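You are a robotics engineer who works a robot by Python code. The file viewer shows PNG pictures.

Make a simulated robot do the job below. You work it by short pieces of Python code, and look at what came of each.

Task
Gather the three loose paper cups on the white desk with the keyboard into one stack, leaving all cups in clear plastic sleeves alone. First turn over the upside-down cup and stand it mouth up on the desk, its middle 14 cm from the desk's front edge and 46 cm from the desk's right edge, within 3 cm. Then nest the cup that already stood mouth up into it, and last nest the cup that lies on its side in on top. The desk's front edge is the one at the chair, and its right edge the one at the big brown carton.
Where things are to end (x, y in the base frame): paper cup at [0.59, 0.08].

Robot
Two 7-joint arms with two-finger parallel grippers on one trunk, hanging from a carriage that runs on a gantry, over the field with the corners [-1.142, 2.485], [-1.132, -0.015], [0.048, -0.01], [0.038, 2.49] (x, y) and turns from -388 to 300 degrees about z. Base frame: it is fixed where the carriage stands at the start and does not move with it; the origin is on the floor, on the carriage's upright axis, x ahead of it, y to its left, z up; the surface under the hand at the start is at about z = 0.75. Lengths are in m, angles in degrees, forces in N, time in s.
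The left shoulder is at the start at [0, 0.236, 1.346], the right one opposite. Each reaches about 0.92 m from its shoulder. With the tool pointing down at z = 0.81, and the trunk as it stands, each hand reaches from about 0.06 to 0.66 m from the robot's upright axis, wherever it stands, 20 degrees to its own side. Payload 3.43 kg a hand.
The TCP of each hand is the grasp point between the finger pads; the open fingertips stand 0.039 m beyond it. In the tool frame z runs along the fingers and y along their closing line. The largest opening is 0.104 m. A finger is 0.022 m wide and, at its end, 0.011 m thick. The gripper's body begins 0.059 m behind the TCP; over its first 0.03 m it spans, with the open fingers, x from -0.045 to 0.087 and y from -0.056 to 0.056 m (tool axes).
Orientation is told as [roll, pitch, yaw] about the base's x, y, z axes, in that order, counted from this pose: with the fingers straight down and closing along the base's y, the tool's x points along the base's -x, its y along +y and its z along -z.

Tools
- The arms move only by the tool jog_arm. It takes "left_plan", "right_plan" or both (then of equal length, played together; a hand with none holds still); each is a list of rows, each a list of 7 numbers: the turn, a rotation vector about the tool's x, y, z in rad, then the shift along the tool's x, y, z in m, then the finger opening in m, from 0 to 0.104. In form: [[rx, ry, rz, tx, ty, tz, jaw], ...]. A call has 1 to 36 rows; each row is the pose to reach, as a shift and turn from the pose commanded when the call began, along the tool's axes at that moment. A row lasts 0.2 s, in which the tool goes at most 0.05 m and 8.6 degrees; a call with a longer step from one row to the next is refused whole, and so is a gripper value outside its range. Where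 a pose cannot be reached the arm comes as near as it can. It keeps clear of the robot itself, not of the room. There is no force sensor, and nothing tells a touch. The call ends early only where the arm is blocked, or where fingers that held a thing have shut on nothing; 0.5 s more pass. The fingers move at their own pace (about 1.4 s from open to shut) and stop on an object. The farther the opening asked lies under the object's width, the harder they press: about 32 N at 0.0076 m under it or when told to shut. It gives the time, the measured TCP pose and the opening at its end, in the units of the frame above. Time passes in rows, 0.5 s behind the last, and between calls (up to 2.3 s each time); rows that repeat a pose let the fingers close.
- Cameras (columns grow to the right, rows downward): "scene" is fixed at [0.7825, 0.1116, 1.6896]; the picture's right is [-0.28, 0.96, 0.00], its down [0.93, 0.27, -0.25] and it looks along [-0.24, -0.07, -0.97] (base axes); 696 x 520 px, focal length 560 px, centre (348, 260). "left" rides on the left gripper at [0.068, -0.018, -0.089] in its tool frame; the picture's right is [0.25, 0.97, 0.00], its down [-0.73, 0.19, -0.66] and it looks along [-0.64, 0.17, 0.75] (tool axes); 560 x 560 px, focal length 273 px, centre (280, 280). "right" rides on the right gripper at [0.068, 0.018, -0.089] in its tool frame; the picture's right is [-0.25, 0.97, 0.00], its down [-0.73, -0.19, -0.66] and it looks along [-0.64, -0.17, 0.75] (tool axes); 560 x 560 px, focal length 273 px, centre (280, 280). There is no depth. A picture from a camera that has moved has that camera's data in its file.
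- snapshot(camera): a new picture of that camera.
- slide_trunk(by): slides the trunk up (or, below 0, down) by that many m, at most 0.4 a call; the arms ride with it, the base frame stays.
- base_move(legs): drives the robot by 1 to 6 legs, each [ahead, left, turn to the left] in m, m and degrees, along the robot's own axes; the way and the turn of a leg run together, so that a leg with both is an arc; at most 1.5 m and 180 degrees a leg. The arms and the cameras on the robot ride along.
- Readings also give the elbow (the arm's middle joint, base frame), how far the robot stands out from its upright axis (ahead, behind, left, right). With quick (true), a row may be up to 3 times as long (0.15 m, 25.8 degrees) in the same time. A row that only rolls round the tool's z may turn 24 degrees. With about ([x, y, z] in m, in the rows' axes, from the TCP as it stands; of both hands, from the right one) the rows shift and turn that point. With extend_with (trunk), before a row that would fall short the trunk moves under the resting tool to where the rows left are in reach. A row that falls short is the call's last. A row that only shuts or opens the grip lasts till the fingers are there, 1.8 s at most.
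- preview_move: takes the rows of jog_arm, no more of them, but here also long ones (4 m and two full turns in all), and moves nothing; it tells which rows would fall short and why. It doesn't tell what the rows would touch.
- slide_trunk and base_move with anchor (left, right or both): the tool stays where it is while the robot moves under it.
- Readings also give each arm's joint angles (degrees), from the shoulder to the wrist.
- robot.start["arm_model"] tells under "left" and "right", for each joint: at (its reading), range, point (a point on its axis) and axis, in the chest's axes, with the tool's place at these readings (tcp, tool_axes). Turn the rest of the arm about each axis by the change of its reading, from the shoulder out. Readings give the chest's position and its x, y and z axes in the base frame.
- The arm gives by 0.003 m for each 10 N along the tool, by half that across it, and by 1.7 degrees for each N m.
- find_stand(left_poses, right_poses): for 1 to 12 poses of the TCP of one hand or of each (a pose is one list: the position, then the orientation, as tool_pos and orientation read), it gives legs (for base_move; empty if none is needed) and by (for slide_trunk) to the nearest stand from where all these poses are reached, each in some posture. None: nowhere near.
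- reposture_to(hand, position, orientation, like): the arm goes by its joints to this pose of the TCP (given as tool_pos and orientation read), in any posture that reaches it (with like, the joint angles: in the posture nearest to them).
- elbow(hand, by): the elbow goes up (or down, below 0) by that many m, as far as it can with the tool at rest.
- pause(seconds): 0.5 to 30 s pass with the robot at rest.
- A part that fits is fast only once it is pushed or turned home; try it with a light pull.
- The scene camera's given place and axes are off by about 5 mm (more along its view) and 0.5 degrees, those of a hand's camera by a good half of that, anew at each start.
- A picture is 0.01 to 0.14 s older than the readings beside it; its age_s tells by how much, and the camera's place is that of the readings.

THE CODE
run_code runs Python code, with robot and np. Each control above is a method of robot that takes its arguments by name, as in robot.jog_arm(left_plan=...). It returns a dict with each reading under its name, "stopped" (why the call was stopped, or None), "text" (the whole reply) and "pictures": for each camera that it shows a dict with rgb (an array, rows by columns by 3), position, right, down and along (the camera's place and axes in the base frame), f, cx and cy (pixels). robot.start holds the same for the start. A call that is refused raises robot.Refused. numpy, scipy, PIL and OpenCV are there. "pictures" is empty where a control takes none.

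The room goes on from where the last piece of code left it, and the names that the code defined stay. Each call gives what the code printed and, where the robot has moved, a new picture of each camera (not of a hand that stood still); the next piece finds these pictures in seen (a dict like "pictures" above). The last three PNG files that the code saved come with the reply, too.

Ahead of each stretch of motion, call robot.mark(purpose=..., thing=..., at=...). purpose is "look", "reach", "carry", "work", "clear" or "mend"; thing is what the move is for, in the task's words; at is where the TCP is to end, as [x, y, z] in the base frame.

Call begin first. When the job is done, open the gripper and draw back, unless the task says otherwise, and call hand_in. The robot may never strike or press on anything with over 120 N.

Request:
begin()

```text
The code runs in /workdir/runs/start0.
clock: 0.0
left_tool_pos: [0.4342, 0.1963, 1.0432]
left_orientation: [0.1, 0.0, 0.1]
left_width: 0.1041
left_joint angles: [-5.3, -21.2, 68.7, 70.5, 105.8, 163.9, 111.1]
left_elbow: [0.087, 0.2265, 1.1144]
right_tool_pos: [0.451, -0.1535, 1.1175]
right_orientation: [0.0, -0.2, 0.0]
right_width: 0.1038
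right_joint angles: [-10.3, -20.8, 95.1, 43.8, 105.8, 163.9, 116.2]
right_elbow: [0.1061, -0.2167, 1.1863]
trunk travel left (down, up): [-0.359, 0.281]
robot x, y, heading: [0.0008, -0.0002, 0.2]
stands out: [0.512, 0.136, 0.313, 0.318]
chest position: [-0.0, 0.0, 1.3448]
chest axes: [[1.0, 0.0, 0.0], [0.0, 1.0, 0.0], [0.0, 0.0, 1.0]]
at 0 s; pictures: scene, right, left
```

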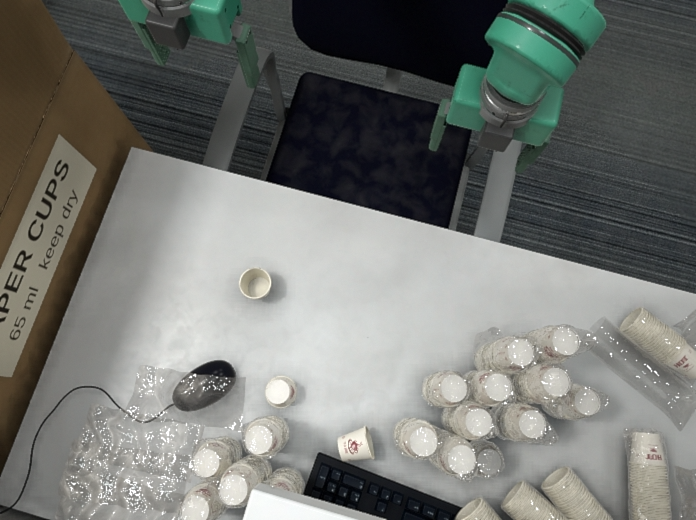

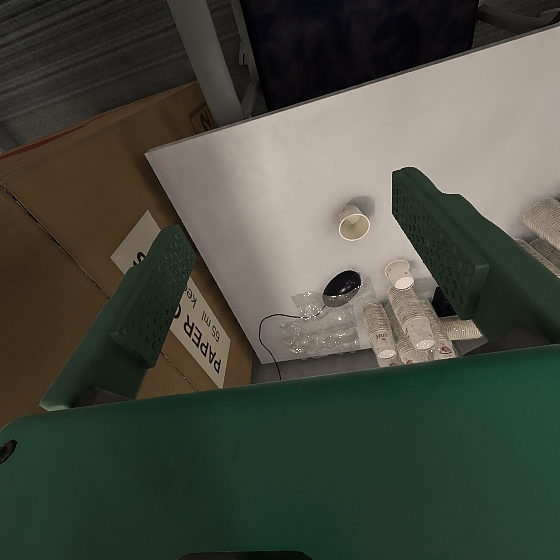

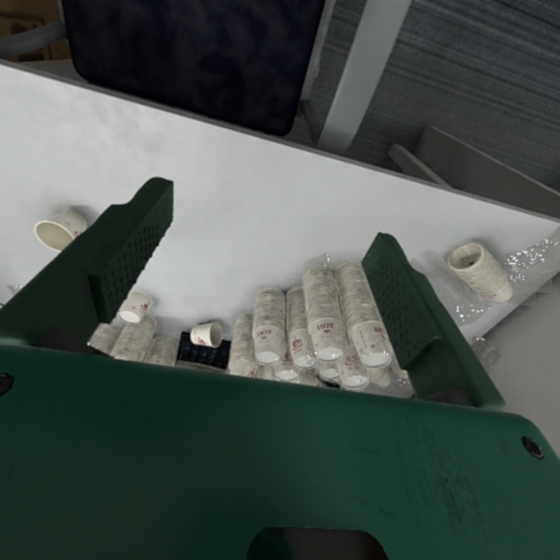

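```python
import numpy as np, cv2
from PIL import Image
S=robot.start
print(S.keys())
print(S['text'] if 'text' in S else '')
print(S['arm_model'])
for k,p in S['pictures'].items():
    print(k,{a:(b if a!='rgb' else b.shape) for a,b in p.items()})
def crop(p,box,s,name):
    im=Image.fromarray(np.asarray(p['rgb']).astype(np.uint8)).crop(box)
    im=im.resize((int(im.width*s),int(im.height*s)),Image.BICUBIC); im.save(name)
P0=S['pictures']
crop(P0['scene'],(220,250,400,480),5,'a.png')
crop(P0['right'],(320,180,460,320),7,'b.png')
crop(P0['left'],(20,190,240,370),5,'c.png')
```

```text
dict_keys(['stopped', 'text', 'clock', 'left_tool_pos', 'left_orientation', 'left_width', 'left_joint angles', 'left_elbow', 'right_tool_pos', 'right_orientation', 'right_width', 'right_joint angles', 'right_elbow', 'trunk travel left (down, up)', 'robot x, y, heading', 'stands out', 'chest position', 'chest axes', 'pictures', 'arm_model'])
clock: 0.0
left_tool_pos: [0.4342, 0.1963, 1.0432]
left_orientation: [0.1, 0.0, 0.1]
left_width: 0.1041
left_joint angles: [-5.3, -21.2, 68.7, 70.5, 105.8, 163.9, 111.1]
left_elbow: [0.087, 0.2265, 1.1144]
right_tool_pos: [0.451, -0.1535, 1.1175]
right_orientation: [0.0, -0.2, 0.0]
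right_width: 0.1038
right_joint angles: [-10.3, -20.8, 95.1, 43.8, 105.8, 163.9, 116.2]
right_elbow: [0.1061, -0.2167, 1.1863]
trunk travel left (down, up): [-0.359, 0.281]
robot x, y, heading: [0.0008, -0.0002, 0.2]
stands out: [0.512, 0.136, 0.313, 0.318]
chest position: [-0.0, 0.0, 1.3448]
chest axes: [[1.0, 0.0, 0.0], [0.0, 1.0, 0.0], [0.0, 0.0, 1.0]]
{'left': {'at': [-5.32, -21.19, 68.75, 70.48, 105.82, 163.86, 111.13], 'range': [[-107.0, 107.0], [-66.0, 124.0], [-26.0, 95.0], [2.0, 147.0], [-164.0, 164.0], [-164.0, 164.0], [-172.0, 172.0]], 'point': [[0.0, 0.2359, 0.1028], [0.0, 0.2359, 0.0], [-0.0582, 0.2413, -0.1507], [0.0858, 0.2279, -0.2322], [0.2093, 0.2164, -0.2086], [0.4344, 0.1955, -0.0883], [0.4344, 0.1955, -0.1583]], 'axis': [[0.0, 0.0, 1.0], [-0.0926, -0.9957, 0.0], [-0.0926, -0.9957, 0.0], [-0.0926, -0.9957, 0.0], [-0.8788, 0.0818, -0.4701], [-0.8076, 0.3123, 0.5002], [0.0, 0.0, 1.0]], 'slides': [False, False, False, False, False, False, False], 'tcp': [0.4344, 0.1955, -0.3028], 'tool_axes': [[-1.0, 0.0001, 0.0], [0.0001, 1.0, 0.0], [0.0, 0.0, -1.0]]}, 'right': {'at': [-10.34, -20.77, 95.11, 43.81, 105.83, 163.86, 116.17], 'range': [[-107.0, 107.0], [-66.0, 124.0], [-26.0, 95.0], [2.0, 147.0], [-164.0, 164.0], [-164.0, 164.0], [-172.0, 172.0]], 'point': [[0.0, -0.2359, 0.1028], [0.0, -0.2359, 0.0], [-0.0564, -0.2462, -0.1512], [0.1067, -0.2164, -0.1587], [0.2287, -0.1942, -0.1349], [0.4508, -0.1537, -0.0141], [0.4509, -0.1536, -0.0841]], 'axis': [[0.0, 0.0, -1.0], [0.1795, -0.9838, 0.0], [0.1795, -0.9838, 0.0], [0.1795, -0.9838, 0.0], [0.8674, 0.1583, 0.4718], [0.7781, 0.3821, -0.4985], [0.0019, 0.0004, -1.0]], 'slides': [False, False, False, False, False, False, False], 'tcp': [0.4512, -0.1536, -0.2286], 'tool_axes': [[-1.0, 0.0001, -0.0019], [0.0001,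 1.0, 0.0004], [0.0019, 0.0004, -1.0]]}}
scene {'position': array([0.7825, 0.1116, 1.6896]), 'right': array([-0.2776,  0.9607,  0.    ]), 'down': array([ 0.931 ,  0.269 , -0.2465]), 'along': array([-0.2368, -0.0684, -0.9691]), 'f': 559.7, 'cx': 348.0, 'cy': 260.0, 'age_s': 0.017, 'rgb': (520, 696, 3)}
right {'position': array([ 0.3825, -0.1348,  1.2061]), 'right': array([ 2.526e-01,  9.676e-01, -6.000e-04]), 'down': array([ 0.7289, -0.1898,  0.6577]), 'along': array([ 0.6363, -0.1666, -0.7532]), 'f': 273.4, 'cx': 280.0, 'cy': 280.0, 'age_s': 0.022, 'rgb': (560, 560, 3)}
left {'position': array([0.366 , 0.177 , 1.1323]), 'right': array([-2.534e-01,  9.673e-01,  7.000e-04]), 'down': array([0.7299, 0.1907, 0.6564]), 'along': array([ 0.6349,  0.1669, -0.7544]), 'f': 273.4, 'cx': 280.0, 'cy': 280.0, 'age_s': 0.035, 'rgb': (560, 560, 3)}
at 0 s; pictures: a.png, b.png, c.png
```

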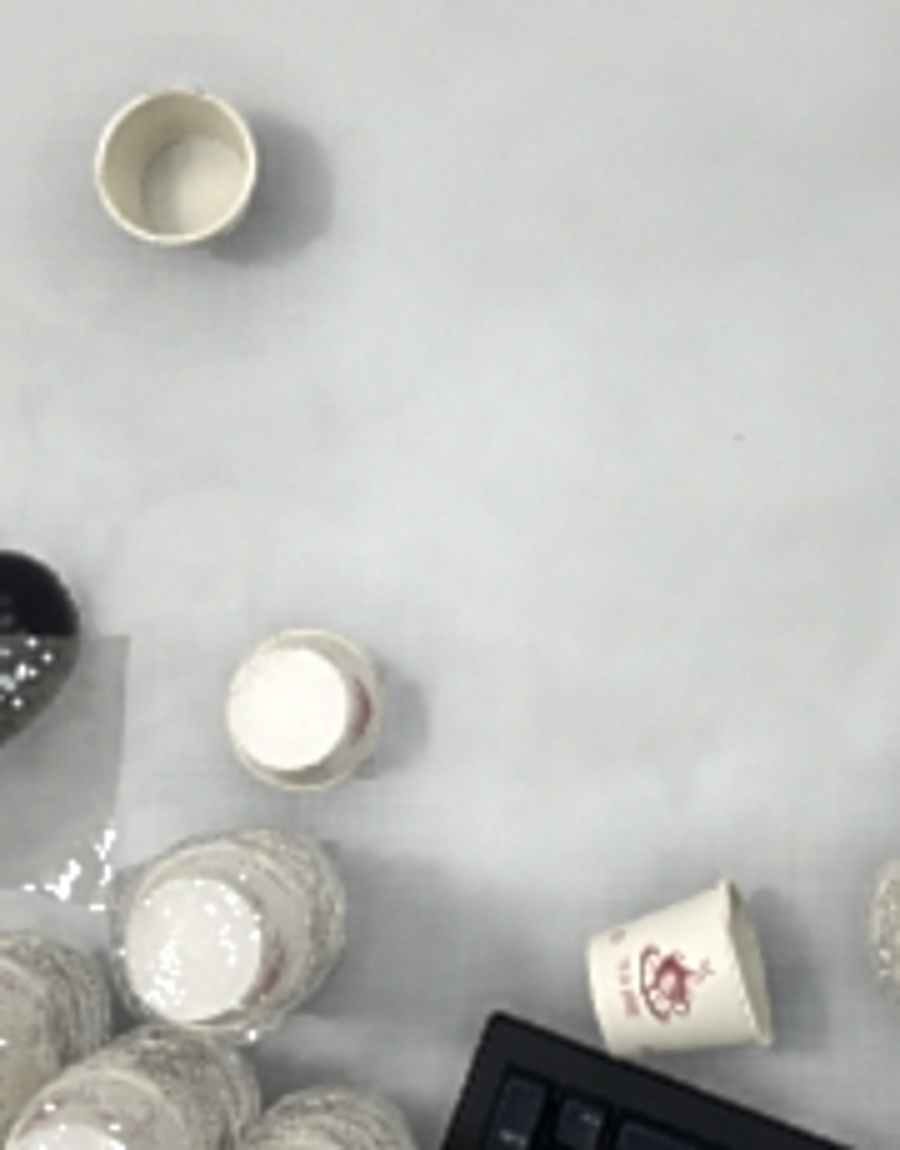

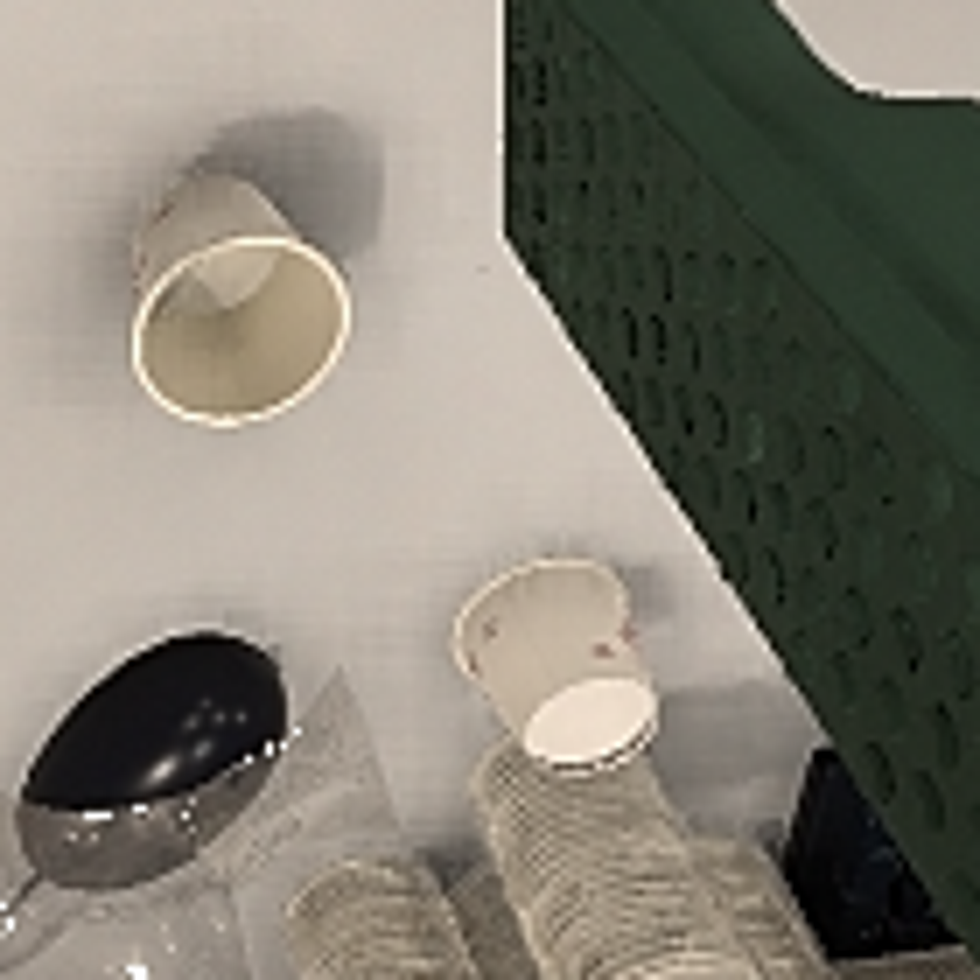

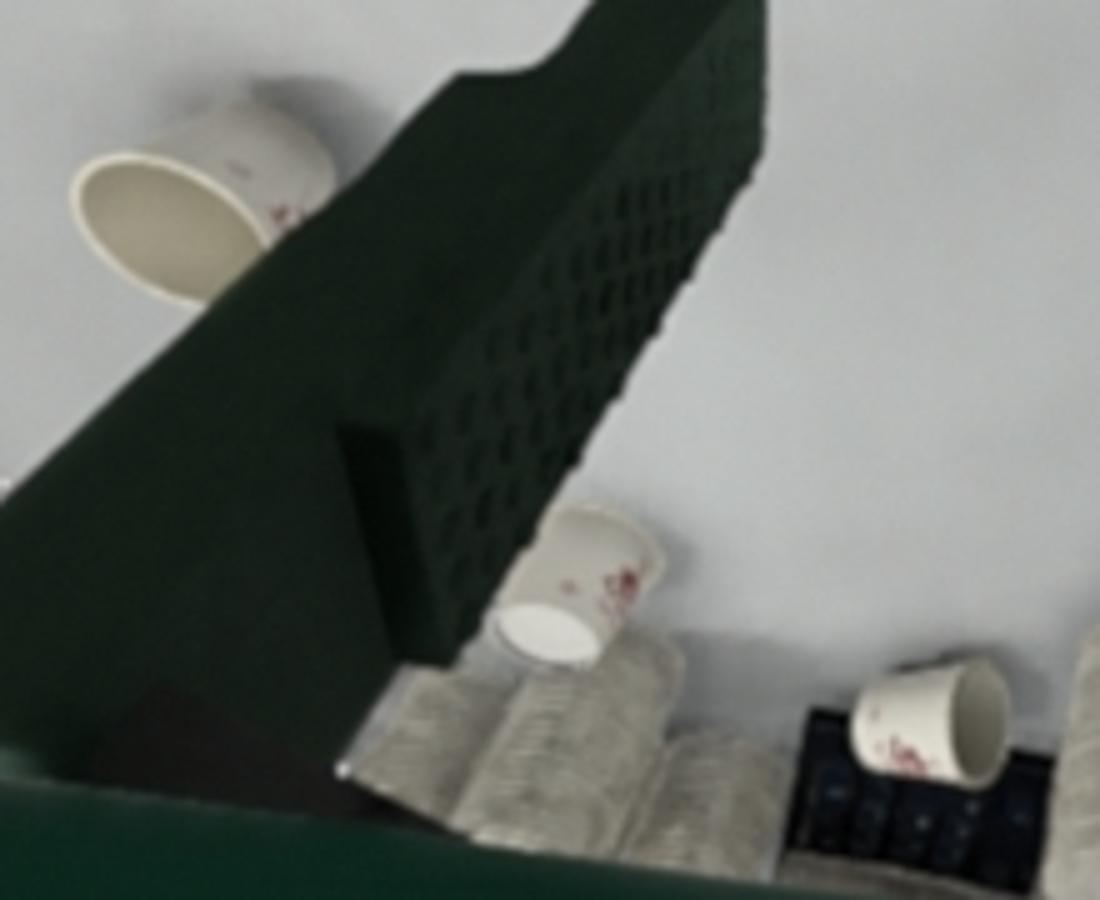

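```python
def ray(p,u,v):
    d=np.array(p['along'])+np.array(p['right'])*(u-p['cx'])/p['f']+np.array(p['down'])*(v-p['cy'])/p['f']
    return np.array(p['position']),d/np.linalg.norm(d)
def onz(p,u,v,z):
    o,d=ray(p,u,v); return o+d*(z-o[2])/d[2]
def proj(p,X):
    d=np.asarray(X)-np.array(p['position']); w=d@np.array(p['along'])
    return np.stack([p['cx']+p['f']*(d@np.array(p['right']))/w,p['cy']+p['f']*(d@np.array(p['down']))/w],-1)
def tri(*obs):
    A=np.zeros((3,3));b=np.zeros(3)
    for p,u,v in obs:
        o,d=ray(p,u,v);M=np.eye(3)-np.outer(d,d);A+=M;b+=M@o
    X=np.linalg.solve(A,b)
    return X,[np.round(proj(p,X)-[u,v],1) for p,u,v in obs]
np.set_printoptions(precision=4,suppress=True,linewidth=160)
sc,rc,lc=P0['scene'],P0['right'],P0['left']
a=lambda u,v:(sc,220+u/5,250+v/5)
b=lambda u,v:(rc,320+u/7,180+v/7)
c=lambda u,v:(lc,20+u/5,190+v/5)
print('up rim',tri(a(176,167),b(241,332),c(173,229)))
print('inv top',tri(a(287,709),b(590,722),c(546,634)))
print('inv rim',tri(a(305,709),b(541,622)))
print('lying mouth',tri(a(748,962),c(981,723)))
print('desk corner',tri((sc,132,147),(rc,145,153)))
print('kb corner',tri(a(494,1012),c(812,708),b(818,750)))
for uv in [(132,147),(400,216),(696,293),(0,470),(60,325)]: print(uv,onz(sc,*uv,0.75))
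for n,uv,z in [('up l',a(96,167),.8),('up r',a(257,167),.8),('inv l',a(226,709),.75),('inv r',a(384,709),.75),('invtop l',a(287,647),.8),('invtop r',a(287,771),.8),('ly m1',a(727,880),.775),('ly m2',a(771,1046),.775),('ly b1',a(589,940),.769),('ly b2',a(615,1057),.769)]:
    print(n,onz(*uv,z))
crop(sc,(0,130,696,520),2,'a.png')
crop(lc,(80,230,420,410),4,'c.png')
crop(rc,(300,230,560,390),5,'b.png')
```

```text
up rim (array([ 0.6438, -0.0782,  0.8026]), [array([3.9, 0.4]), array([-2.6,  1.7]), array([-1.5, -0.3])])
inv top (array([0.7958, 0.0078, 0.8034]), [array([ 3.5, -0.2]), array([-2. ,  1.6]), array([-0.5, -0.4])])
inv rim (array([0.7944, 0.0075, 0.7595]), [array([ 3.1, -0.6]), array([-2.2,  1.4])])
lying mouth (array([0.8308, 0.1628, 0.787 ]), [array([1.7, 0.7]), array([-1.3, -0.3])])
desk corner (array([ 0.4582, -0.3848,  0.7476]), [array([4.4, 1.8]), array([-4.8,  2. ])])
kb corner (array([0.8666, 0.093 , 0.7646]), [array([ 2.9, -0.3]), array([-0.4, -0.8]), array([-1.3,  1.6])])
(132, 147) [ 0.4579 -0.3927  0.75  ]
(400, 216) [0.4503 0.1113 0.75  ]
(696, 293) [0.4439 0.632  0.75  ]
(0, 470) [ 1.0349 -0.3883  0.75  ]
(60, 325) [ 0.7958 -0.3889  0.75  ]
up l [ 0.6518 -0.1099  0.8   ]
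up r [ 0.6373 -0.0597  0.8   ]
inv l [ 0.804 -0.023  0.75 ]
inv r [0.7897 0.0266 0.75  ]
invtop l [ 0.7797 -0.0035  0.8   ]
invtop r [0.8153 0.008  0.8   ]
ly m1 [0.8094 0.1478 0.775 ]
ly m2 [0.8531 0.1742 0.775 ]
ly b1 [0.839  0.1113 0.769 ]
ly b2 [0.8701 0.1288 0.769 ]
at 0 s; pictures: a.png, c.png, b.png
```

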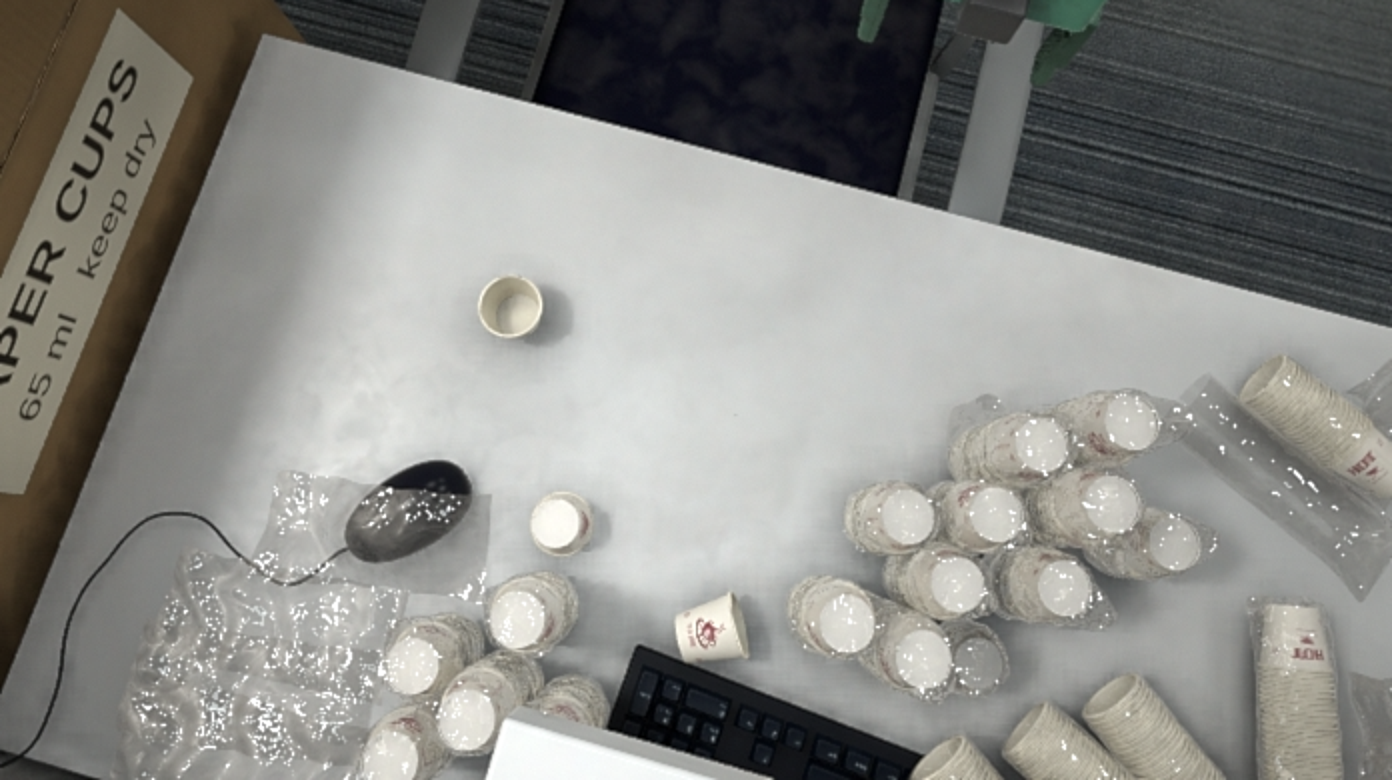

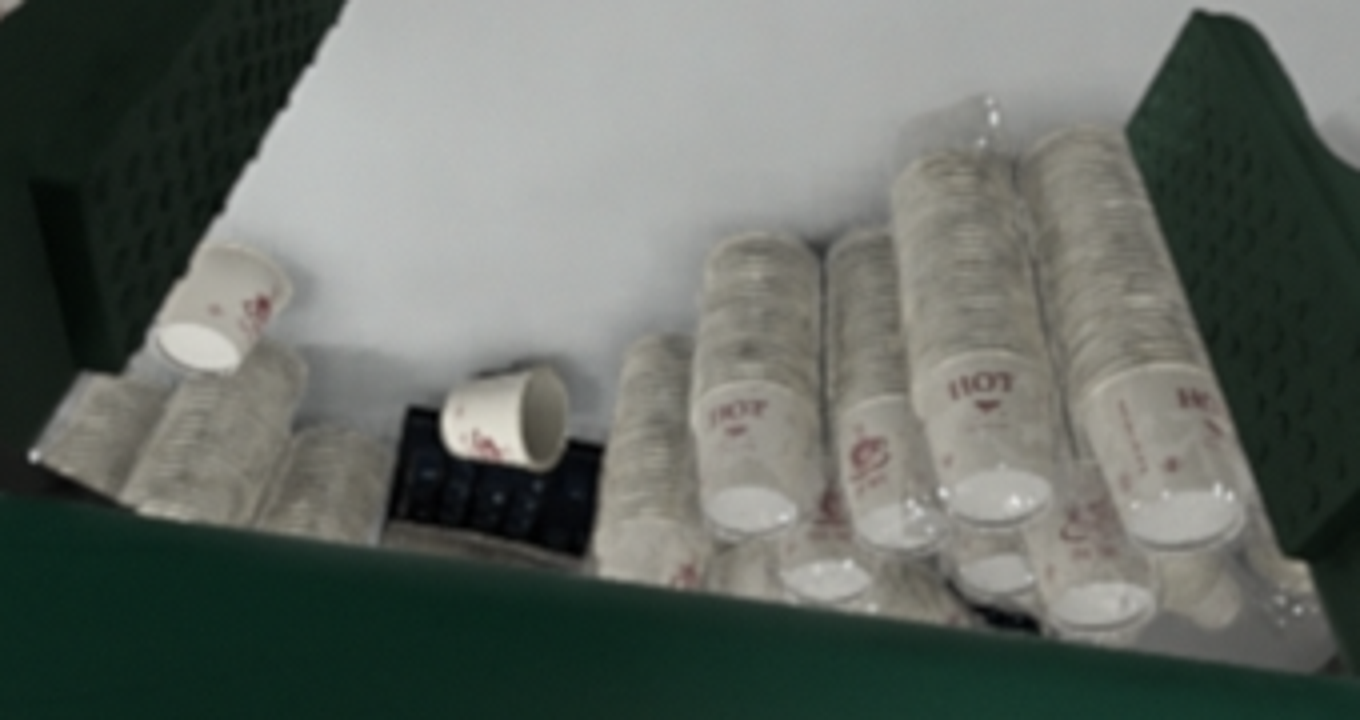

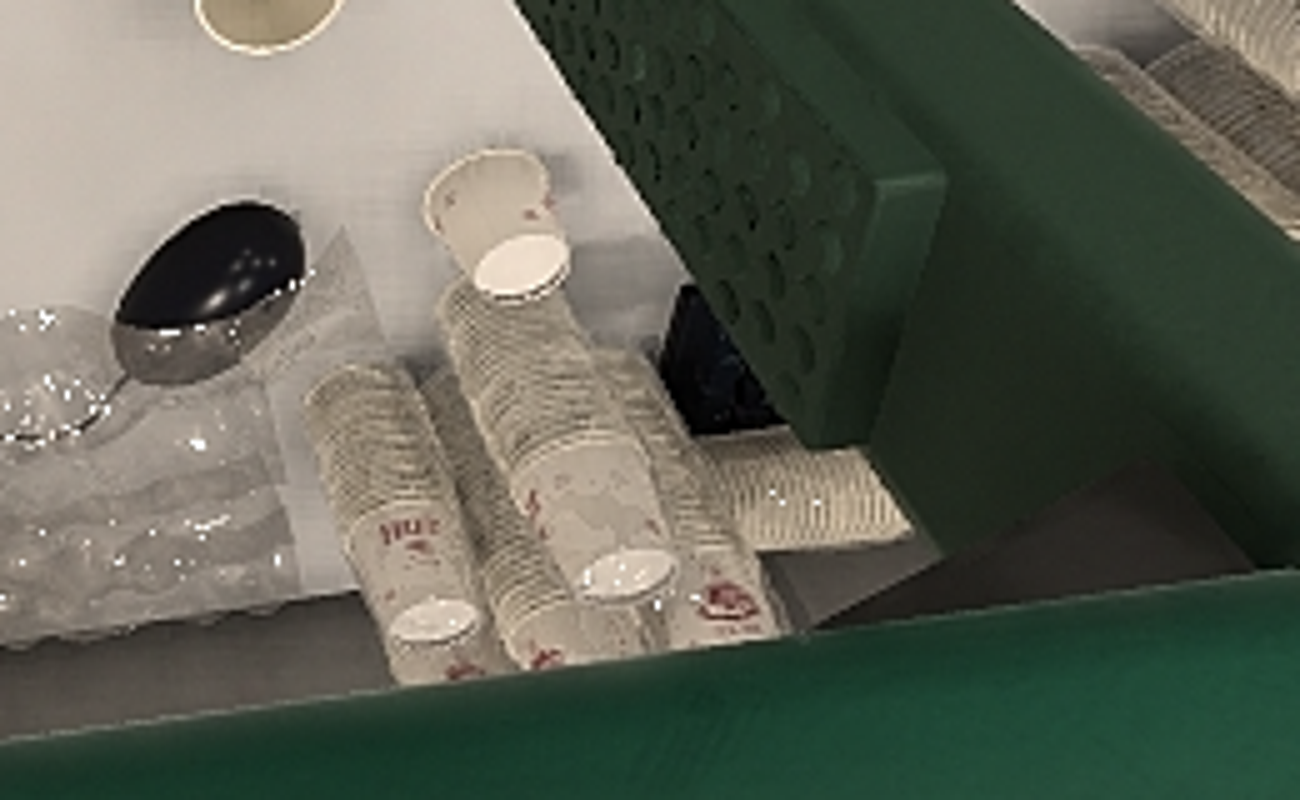

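```python
from scipy.spatial.transform import Rotation as Rot, Slerp
from PIL import ImageDraw
R0=np.diag([-1.,1,-1])
def o2R(o): return Rot.from_euler('xyz',o,degrees=True).as_matrix()@R0
def R2o(R): return Rot.from_matrix(R@R0.T).as_euler('xyz',degrees=True)
def pose(r,h): return np.array(r[h+'_tool_pos'],float),o2R(r[h+'_orientation'])
def overlay(p,box,s,lines,name=None,gamma=1.0):
    arr=np.asarray(p['rgb']).astype(float)
    arr=(255*(arr/255)**gamma).astype(np.uint8)
    im=Image.fromarray(arr).crop(box); im=im.resize((int(im.width*s),int(im.height*s)),Image.BICUBIC)
    d=ImageDraw.Draw(im)
    for L,col in lines:
        uv=(proj(p,np.array(L))-np.array(box[:2]))*s
        d.line([tuple(x) for x in uv],fill=col,width=1)
    if name: im.save(name)
    return im
def pads(r,h):
    t,R=pose(r,h);w=r[h+'_width']/2;out=[]
    for sg in(-1,1):
        L=np.array([[-.011,sg*w,-.02],[-.011,sg*w,.039],[.011,sg*w,.039],[.011,sg*w,-.02],[-.011,sg*w,-.02]])
        out.append((L@R.T+t,'red'))
        L=np.array([[.011,sg*w,.039],[.011,sg*(w+.011),.039],[.011,sg*(w+.011),.02]])
        out.append((L@R.T+t,'yellow'))
    return out
overlay(rc,(20,140,560,430),2.6,pads(S,'right'),'a.png',.55)
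overlay(lc,(0,150,540,440),2.6,pads(S,'left'),'b.png',.55)
overlay(sc,(100,0,620,190),2.8,pads(S,'left')+pads(S,'right'),'c.png',.7)
a2=lambda u,v:(sc,u/2,130+v/2)
c2=lambda u,v:(lc,80+u/4,230+v/4)
b2=lambda u,v:(rc,300+u/5,230+v/5)
print(tri(a2(906,517),c2(752,510)))
print(tri(a2(995,517),c2(897,525)))
print(tri(a2(1041,443),c2(997,494)))
print(tri(a2(1131,420),c2(1182,517)))
print(tri(a2(957,585),c2(826,580)))
print(tri(a2(1109,503),c2(1098,604)))
print(tri(a2(518,618),b2(628,572)))
print(tri(a2(412,665),b2(434,620)))
for z in (.85,.9,.95): print(z,onz(*a2(847,622),z),onz(*a2(467,716),z),onz(*a2(560,735),z))
print('base of near-left sleeve',onz(*a2(822,610),.75),onz(*c2(660,335),.75))
print('base of right sleeve 3',onz(*a2(575,710),.75),onz(*c2(335,428),.75))
for z in (.9,1.,1.1,1.2,1.3,1.4,1.5): print('white',onz(*a2(508,716),z),onz(*a2(770,778),z))
```

```text
(array([0.7239, 0.2491, 0.8935]), [array([2. , 0.4]), array([-1.7, -0.4])])
(array([0.7077, 0.304 , 0.9018]), [array([0.4, 0. ]), array([-0.3, -0.1])])
(array([0.6527, 0.3193, 0.9213]), [array([0.7, 0. ]), array([-0.7, -0.2])])
(array([0.6245, 0.368 , 0.94  ]), [array([ 0.1, -0. ]), array([-0.1, -0. ])])
(array([0.7586, 0.2902, 0.898 ]), [array([0.6, 0.1]), array([-0.5, -0.1])])
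(array([0.6815, 0.3653, 0.9389]), [array([ 0.7, -0. ]), array([-0.6, -0.2])])
(array([0.8594, 0.0145, 0.905 ]), [array([ 3.3, -0.5]), array([-2.2,  1.2])])
(array([ 0.9112, -0.0482,  0.8816]), [array([ 3.2, -0.2]), array([-1.8,  1.1])])
0.85 [0.804  0.2302 0.85  ] [ 0.9389 -0.0104  0.85  ] [0.9326 0.0561 0.85  ]
0.9 [0.8027 0.2232 0.9   ] [ 0.9296 -0.0031  0.9   ] [0.9237 0.0594 0.9   ]
0.95 [0.8014 0.2161 0.95  ] [0.9203 0.0042 0.95  ] [0.9147 0.0627 0.95  ]
base of near-left sleeve [0.8032 0.2228 0.75  ] [0.796  0.2148 0.75  ]
base of right sleeve 3 [0.9298 0.0552 0.75  ] [0.9197 0.0504 0.75  ]
white [0.9221 0.0229 0.9   ] [0.9106 0.1988 0.9   ]
white [0.9044 0.0341 1.    ] [0.8943 0.1877 1.    ]
white [0.8867 0.0454 1.1   ] [0.8781 0.1767 1.1   ]
white [0.8691 0.0566 1.2   ] [0.8619 0.1657 1.2   ]
white [0.8514 0.0678 1.3   ] [0.8457 0.1546 1.3   ]
white [0.8337 0.0791 1.4   ] [0.8295 0.1436 1.4   ]
white [0.816  0.0903 1.5   ] [0.8132 0.1325 1.5   ]
at 0 s; pictures: a.png, b.png, c.png
```

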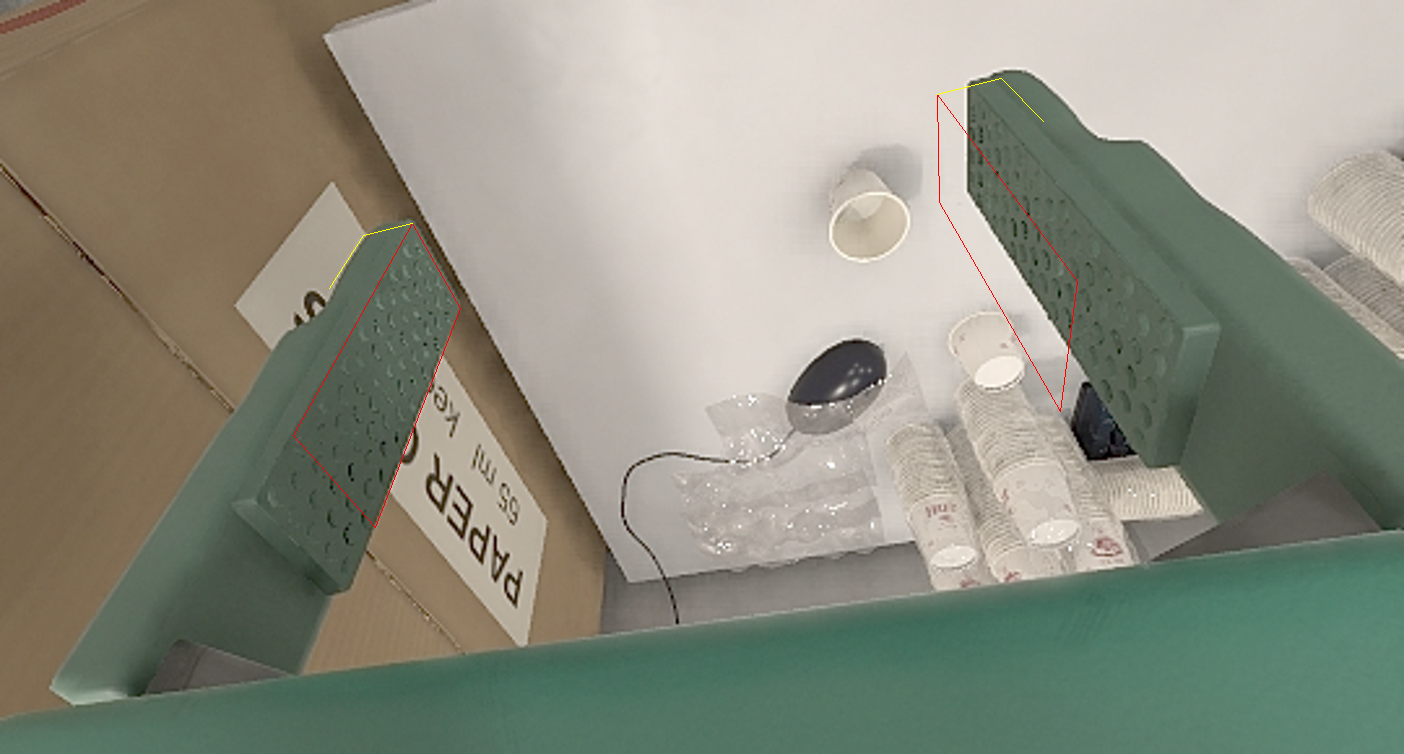

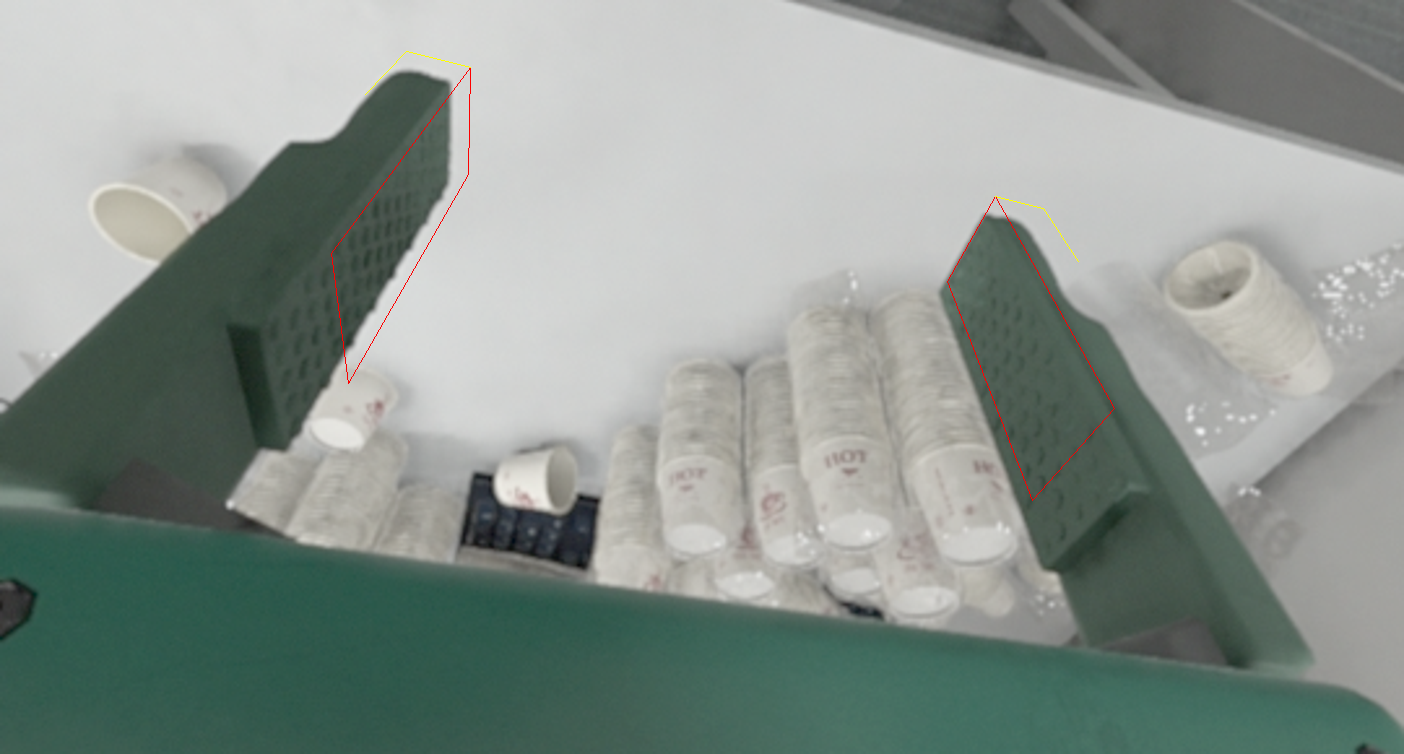

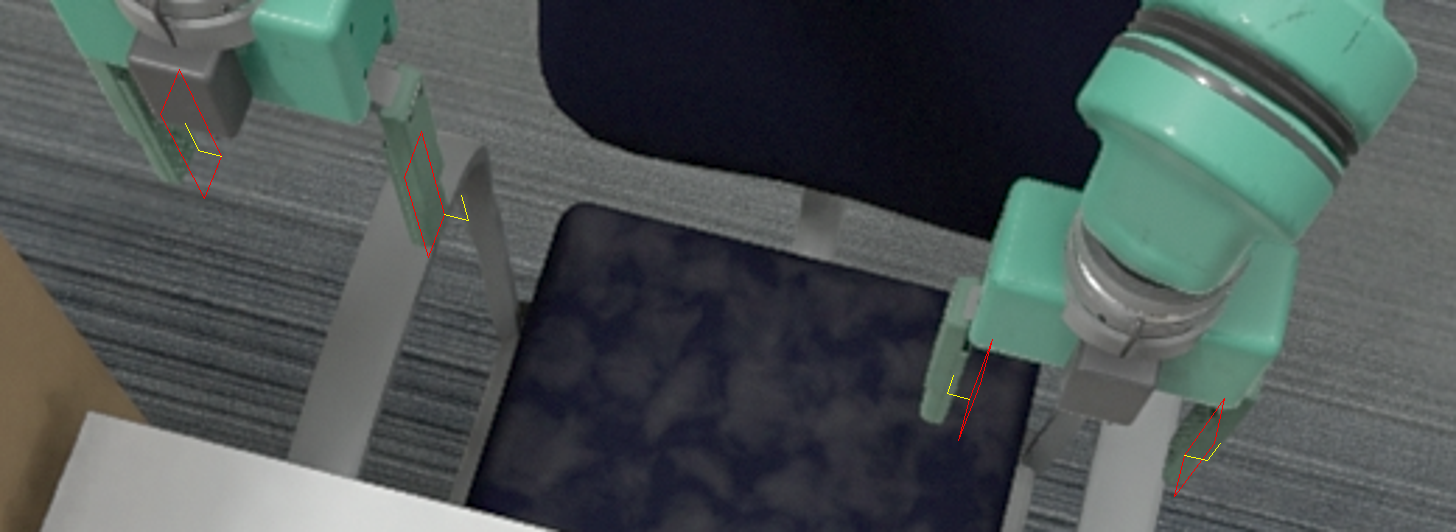

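```python
def tiles(items,name,half=12,s=12,gamma=.55,cols=4):
    ims=[]
    for p,u,v in items:
        arr=np.asarray(p['rgb']).astype(float); arr=(255*(arr/255)**gamma)
        u=int(round(u));v=int(round(v))
        im=Image.fromarray(arr.astype(np.uint8)).crop((u-half,v-half,u+half,v+half))
        x=np.asarray(im).astype(float); x=(x-x.min())/(x.max()-x.min()+1e-6)*255
        im=Image.fromarray(x.astype(np.uint8)).resize((2*half*s,2*half*s),Image.BICUBIC)
        d=ImageDraw.Draw(im); d.text((2,2),f'{u},{v}',fill='yellow')
        m=half*s
        d.line([(m-5,m),(m+5,m)],fill='red');d.line([(m,m-5),(m,m+5)],fill='red')
        ims.append(im)
    W=2*half*s+12;rows=(len(ims)+cols-1)//cols
    out=Image.new('RGB',(W*cols,W*rows))
    for i,im in enumerate(ims): out.paste(im,((i%cols)*W,(i//cols)*W))
    out.save(name)
ra=lambda u,v:(rc,20+u/2.6,140+v/2.6)
la=lambda u,v:(lc,u/2.6,150+v/2.6)
tiles([ra(412,221),ra(461,303),ra(255,503),ra(345,590),ra(968,84),ra(968,190),ra(1185,330),ra(1147,466)],'a.png')
tiles([la(450,84),la(450,188),la(262,328),la(288,448),la(986,214),la(940,291),la(1130,483),la(1045,568)],'b.png')
sa=lambda u,v:(sc,100+u/2.8,v/2.8)
tiles([sa(175,175),sa(425,230),sa(935,410),sa(1180,470),(sc,132,147),(rc,145,153)],'c.png',half=20,s=10,cols=3)
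```

```text
at 0 s; pictures: a.png, b.png, c.png
```

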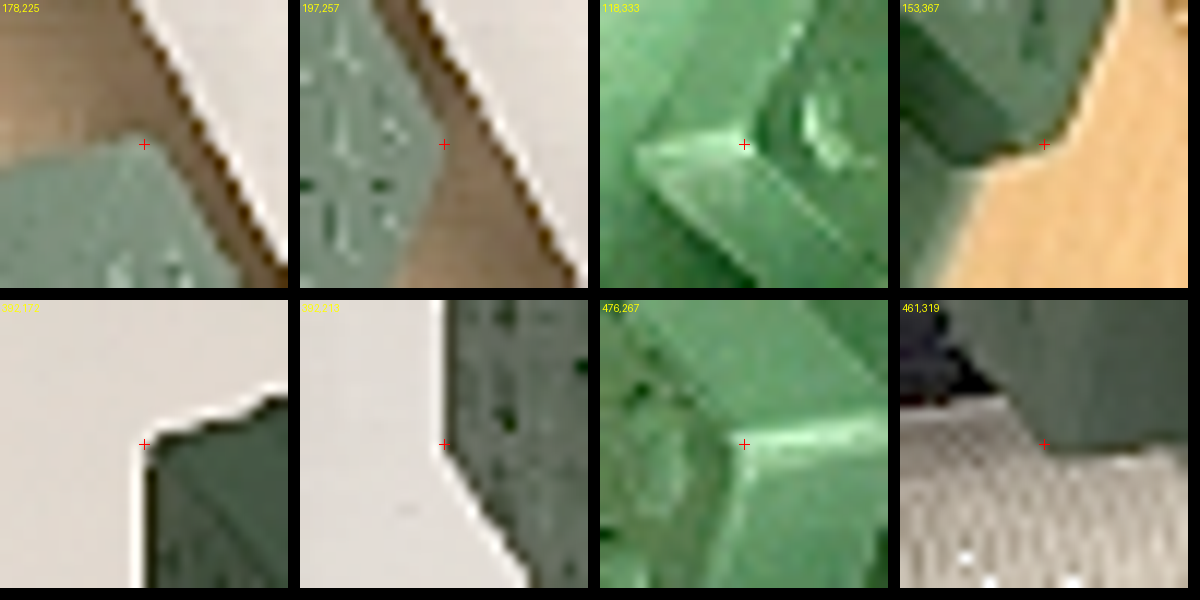

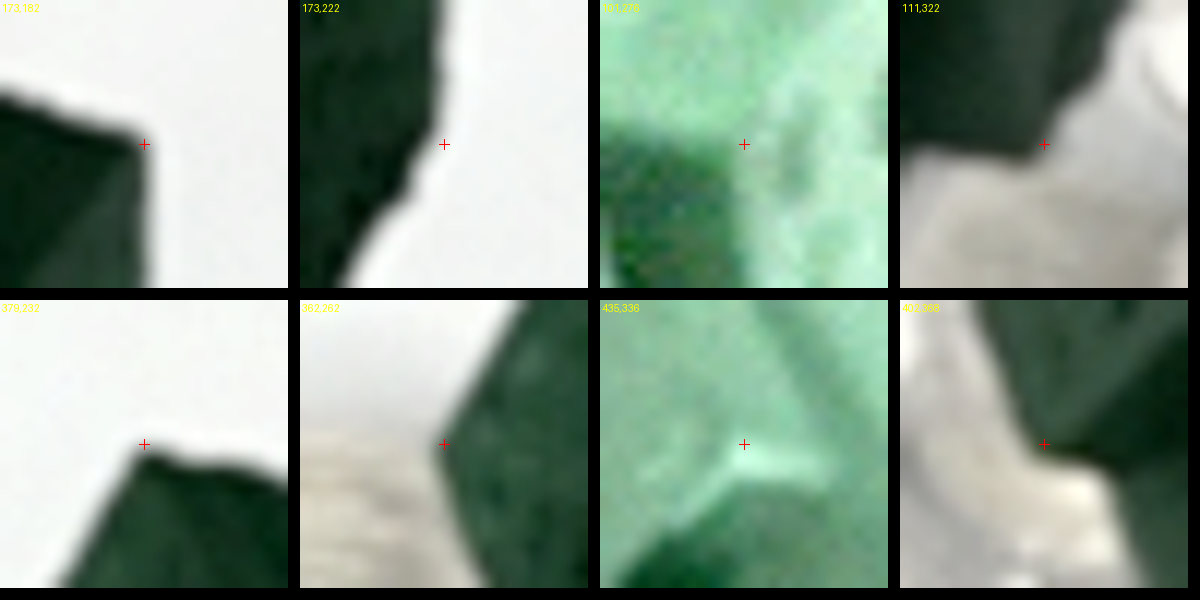

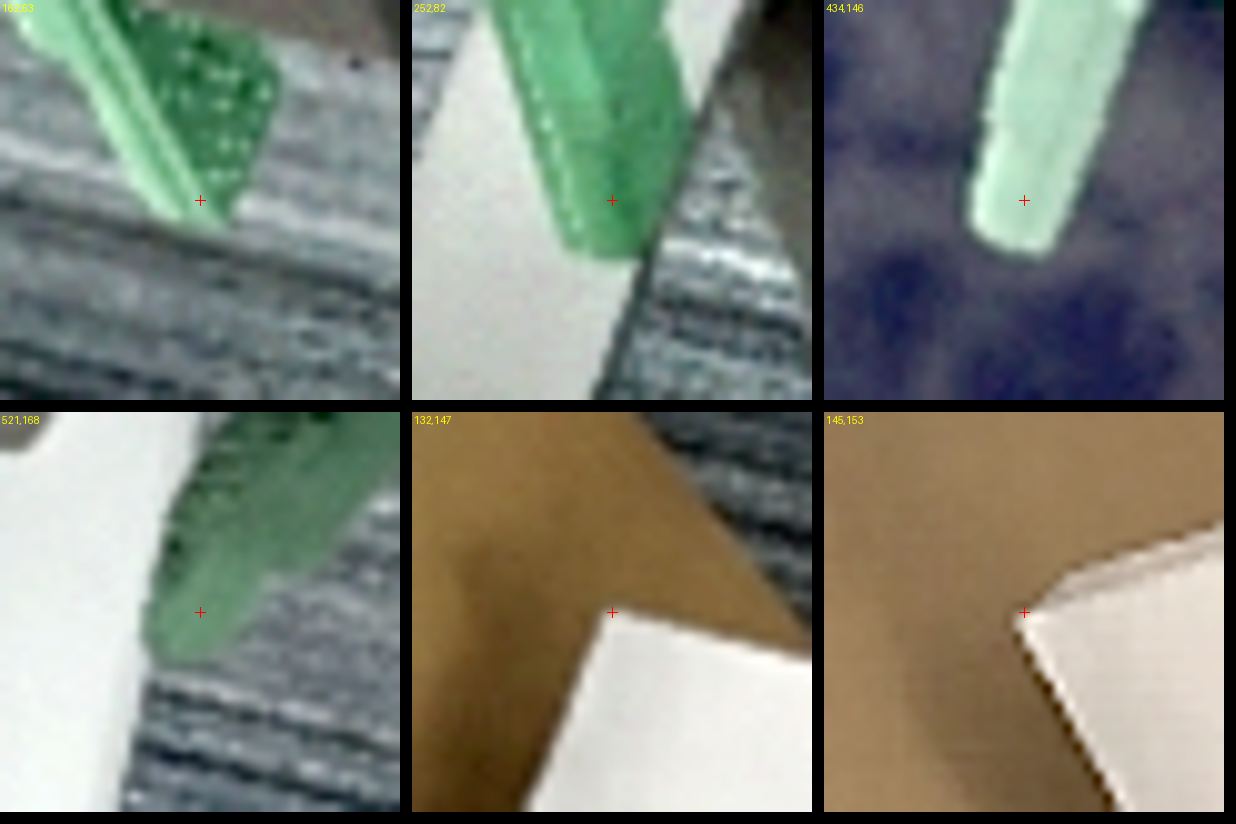

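```python
from scipy.optimize import least_squares
from scipy.ndimage import map_coordinates, gaussian_filter
def corr(p,c):
    M=np.stack([p['right'],p['down'],p['along']],1)
    U,_,Vt=np.linalg.svd(M);M=U@Vt
    M2=M@Rot.from_rotvec(c[:3]).as_matrix()
    q=dict(p);q['position']=np.array(p['position'])+M@c[3:6];q['right'],q['down'],q['along']=M2.T
    return q
def gray(p): return np.asarray(p['rgb']).astype(float).mean(2)
def edgepts(p,A,B,n=12,w=4,sign=0):
    g=gray(p);A=np.array(A,float);B=np.array(B,float);t=(B-A)/np.linalg.norm(B-A);nn=np.array([-t[1],t[0]]);out=[]
    for s in np.linspace(0,1,n):
        C=A+(B-A)*s;ks=np.arange(-w,w+.01,.1)
        pr=np.mean([map_coordinates(g,[C[1]+ks*nn[1]+j*t[1]-.5,C[0]+ks*nn[0]+j*t[0]-.5],order=1,mode='nearest') for j in range(-3,4)],0)
        d=np.gradient(gaussian_filter(pr,5));d=np.abs(d) if sign==0 else d*sign
        out.append(C+nn*ks[np.argmax(d)])
    return np.array(out)
fe_s=edgepts(sc,(140,149),(690,292),14,sign=1)
re_s=edgepts(sc,(127,158),(4,465),10,sign=-1,w=6)
re_r=edgepts(rc,(149,161),(258,358),10,sign=-1)
fe_r=edgepts(rc,(170,146.5),(550,32),10,sign=1,w=2)
fe_l=edgepts(lc,(10,67),(550,222),10,sign=1,w=3)
for nm,p,E in [('fs',sc,fe_s),('fr',rc,fe_r),('fl',lc,fe_l)]: print(nm,np.array([onz(p,*e,.75)[0] for e in E]))
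for nm,p,E in [('rs',sc,re_s),('rr',rc,re_r)]: print(nm,np.array([onz(p,*e,.75)[1] for e in E]))
# pad corners: (sx, sy, tip?)
padobs={'right':[((1,-1,1),(178,223.5)),((-1,-1,1),(197.8,256.5)),((1,-1,0),(118.2,333)),((-1,-1,0),(154.3,367)),((1,1,1),(392.2,171.8)),((-1,1,1),(392,213.8)),((1,1,0),(474.8,266.6)),((-1,1,0),(461.2,320))],
 'left':[((1,-1,1),(173.4,181.3)),((-1,-1,1),(173,220.5)),((1,-1,0),(101,276)),((-1,-1,0),(110.5,323.5)),((1,1,1),(379,232)),((-1,1,1),(361,262.5)),((1,1,0),(434.5,337.3)),((-1,1,0),(401,369))]}
scf=[('right',(-1,-1),(165,66.5)),('right',(1,-1),(170.5,50)),('right',(-1,1),(247.5,87)),('left',(-1,-1),(436.5,151.8)),('left',(-1,1),(515,172.3))]
pts={'up':[a(176,167),b(241,332),c(173,229)],'invtop':[a(287,709),b(590,722),c(546,634)],'ly':[a(748,962),c(981,723)],'corner':[(sc,131.5,146.5),(rc,144.2,154)],
 'kb':[a(494,1012),c(812,708),b(818,750)],'s1':[a2(906,517),c2(752,510)],'s3':[a2(1041,443),c2(997,494)],'s4':[a2(1131,420),c2(1182,517)],'s5':[a2(518,618),b2(628,572)],'s6':[a2(412,665),b2(434,620)]}
nm={id(sc):'scene',id(rc):'right',id(lc):'left'}
keys=list(pts)
def unpack(x):
    C={'scene':x[0:6],'right':x[6:12],'left':x[12:18]};g=x[18:24];d=x[24:28];X=x[28:].reshape(-1,3);return C,g,d,X
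def padpt(g,k,w):
    return np.array([k[0]*g[0],k[1]*(w/2+g[1]),g[2]]) if k[2] else np.array([k[0]*g[3],k[1]*(w/2+g[4]),g[5]])
def res(x):
    C,g,d,X=unpack(x);r=[]
    cam={k:corr(P0[k],C[k]) for k in C}
    r+=list(C['scene'][:3]/np.radians(.5))+list(C['scene'][3:]/[.005,.005,.008])
    for h in('left','right'):
        r+=list(C[h][:3]/np.radians(.3))+list(C[h][3:]/.003)
        t,R=pose(S,h)
        for k,uv in padobs[h]: r+=list((proj(cam[h],t+R@padpt(g,k,S[h+'_width']))-uv)/1.0)
    for h,k,uv in scf:
        t,R=pose(S,h); r+=list((proj(cam['scene'],t+R@padpt(g,k+(1,),S[h+'_width']))-uv)/1.0)
    r+=list((g-[.011,0,.039,.011,0,-.039])/[.001,.002,.001,.001,.002,.005])
    for k,Xk in zip(keys,X):
        for p,u,v in pts[k]: r+=list((proj(cam[nm[id(p)]],Xk)-[u,v])/.5)
    for k,E in [('scene',fe_s),('right',fe_r),('left',fe_l)]:
        for e in E: Q=onz(cam[k],*e,d[2]); r.append((Q[0]+d[3]*Q[1]-d[0])/.002)
    for k,E in [('scene',re_s),('right',re_r)]:
        for e in E: Q=onz(cam[k],*e,d[2]); r.append((Q[1]-d[3]*(Q[0]-.45)-d[1])/.002)
    r.append((X[keys.index('corner')][2]-d[2])/.0005); r.append((d[2]-.75)/.005)
    return np.array(r)
x0=np.concatenate([np.zeros(18),[.011,0,.039,.011,0,-.039],[.45,-.38,.75,0]]+[tri(*pts[k])[0] for k in keys])
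sol=least_squares(res,x0,loss='soft_l1',x_scale=.01)
CAL,g,d,X=unpack(sol.x)
for k in CAL: print(k,np.degrees(CAL[k][:3]),CAL[k][3:])
print(g,d);print(dict(zip(keys,X)));print(np.round(res(sol.x),1))
```

```text
fs [0.4573 0.4563 0.4555 0.4541 0.4533 0.4523 0.4515 0.4506 0.4505 0.4492 0.4483 0.4475 0.4466 0.4459]
fr [0.4577 0.4572 0.457  0.4569 0.4568 0.4567 0.4566 0.4566 0.4565 0.4598]
fl [0.4618 0.4619 0.4619 0.4619 0.4619 0.4619 0.4619 0.462  0.462  0.4621]
rs [-0.3931 -0.3923 -0.3907 -0.39   -0.3887 -0.3878 -0.3866 -0.3858 -0.3847 -0.3839]
rr [-0.3766 -0.3765 -0.3762 -0.3761 -0.376  -0.3756 -0.3754 -0.3752 -0.3747 -0.374 ]
scene [-0.3703  0.4515  0.3484] [0.0009 0.0007 0.0022]
right [-0.075   0.0433 -0.0527] [-0.0026  0.0006  0.0042]
left [ 0.2088  0.2382 -0.1684] [ 0.0021 -0.0016 -0.0009]
[ 0.0107  0.0011  0.0387  0.0106  0.001  -0.0306] [ 0.4586 -0.3776  0.7523  0.0056]
{'up': array([ 0.6464, -0.0766,  0.7964]), 'invtop': array([0.8006, 0.01  , 0.7963]), 'ly': array([0.8353, 0.1683, 0.779 ]), 'corner': array([ 0.4607, -0.3778,  0.7523]), 'kb': array([0.8729, 0.0961, 0.7559]), 's1': array([0.7282, 0.2555, 0.8869]), 's3': array([0.6571, 0.3276, 0.914 ]), 's4': array([0.6288, 0.3775, 0.9325]), 's5': array([0.864 , 0.0165, 0.8998]), 's6': array([ 0.9152, -0.0467,  0.8769])}
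[-0.7  0.9  0.7  0.2  0.1  0.3  0.7  0.8 -0.6  0.7 -0.5 -0.3  0.4 -0.4  0.3  0.2 -0.5 -0.1  0.3  0.5  0.  -0.4  0.2  0.1 -0.3 -0.5  0.1  0.3 -0.3  0.1 -0.2
 -0.9  0.2  1.4  0.6  0.5 -0.7  0.3  0.2 -1.  -0.2 -0.2  0.1 -0.4 -0.1 -0.1  0.2  1.  -0.1 -0.1 -0.5 -0.7  0.1  1.  -0.5  0.1 -0.3 -0.   0.1 -0.3 -0.3  0.5
 -0.3 -0.4  0.5  1.7 -0.4 -0.9 -0.4 -0.4  0.6  1.   0.3 -0.1 -0.3  0.3  0.  -0.1  0.6  0.2 -0.9 -0.2  0.4  0.  -0.3  0.3  0.2  0.2 -0.5 -1.   0.4  0.5  1.2
  0.1 -1.8 -0.2 -0.3  0.   0.3  0.1 -0.7  0.1  0.7  0.1  0.2 -0.  -0.2  0.1  0.   0.  -0.   0.   0.2  0.1  0.2 -0.1 -0.1 -0.2 -0.1 -0.2  0.2 -0.1 -0.1 -0.1
 -0.2 -0.2 -0.1 -0.2 -0.2 -0.1 -0.   0.1  0.1  0.2  0.3  2.  -0.2 -0.1 -0.1 -0.1 -0.1 -0.   0.   0.1  0.1  0.2 -0.  -0.2  0.1 -0.   0.1  0.1  0.2  0.2  0.3
  0.2  0.  -0.   0.  -0.  -0.1 -0.1 -0.1 -0.2 -0.2 -0.1 -0.   0.5]
at 0 s; pictures: none, as the robot has not moved
```

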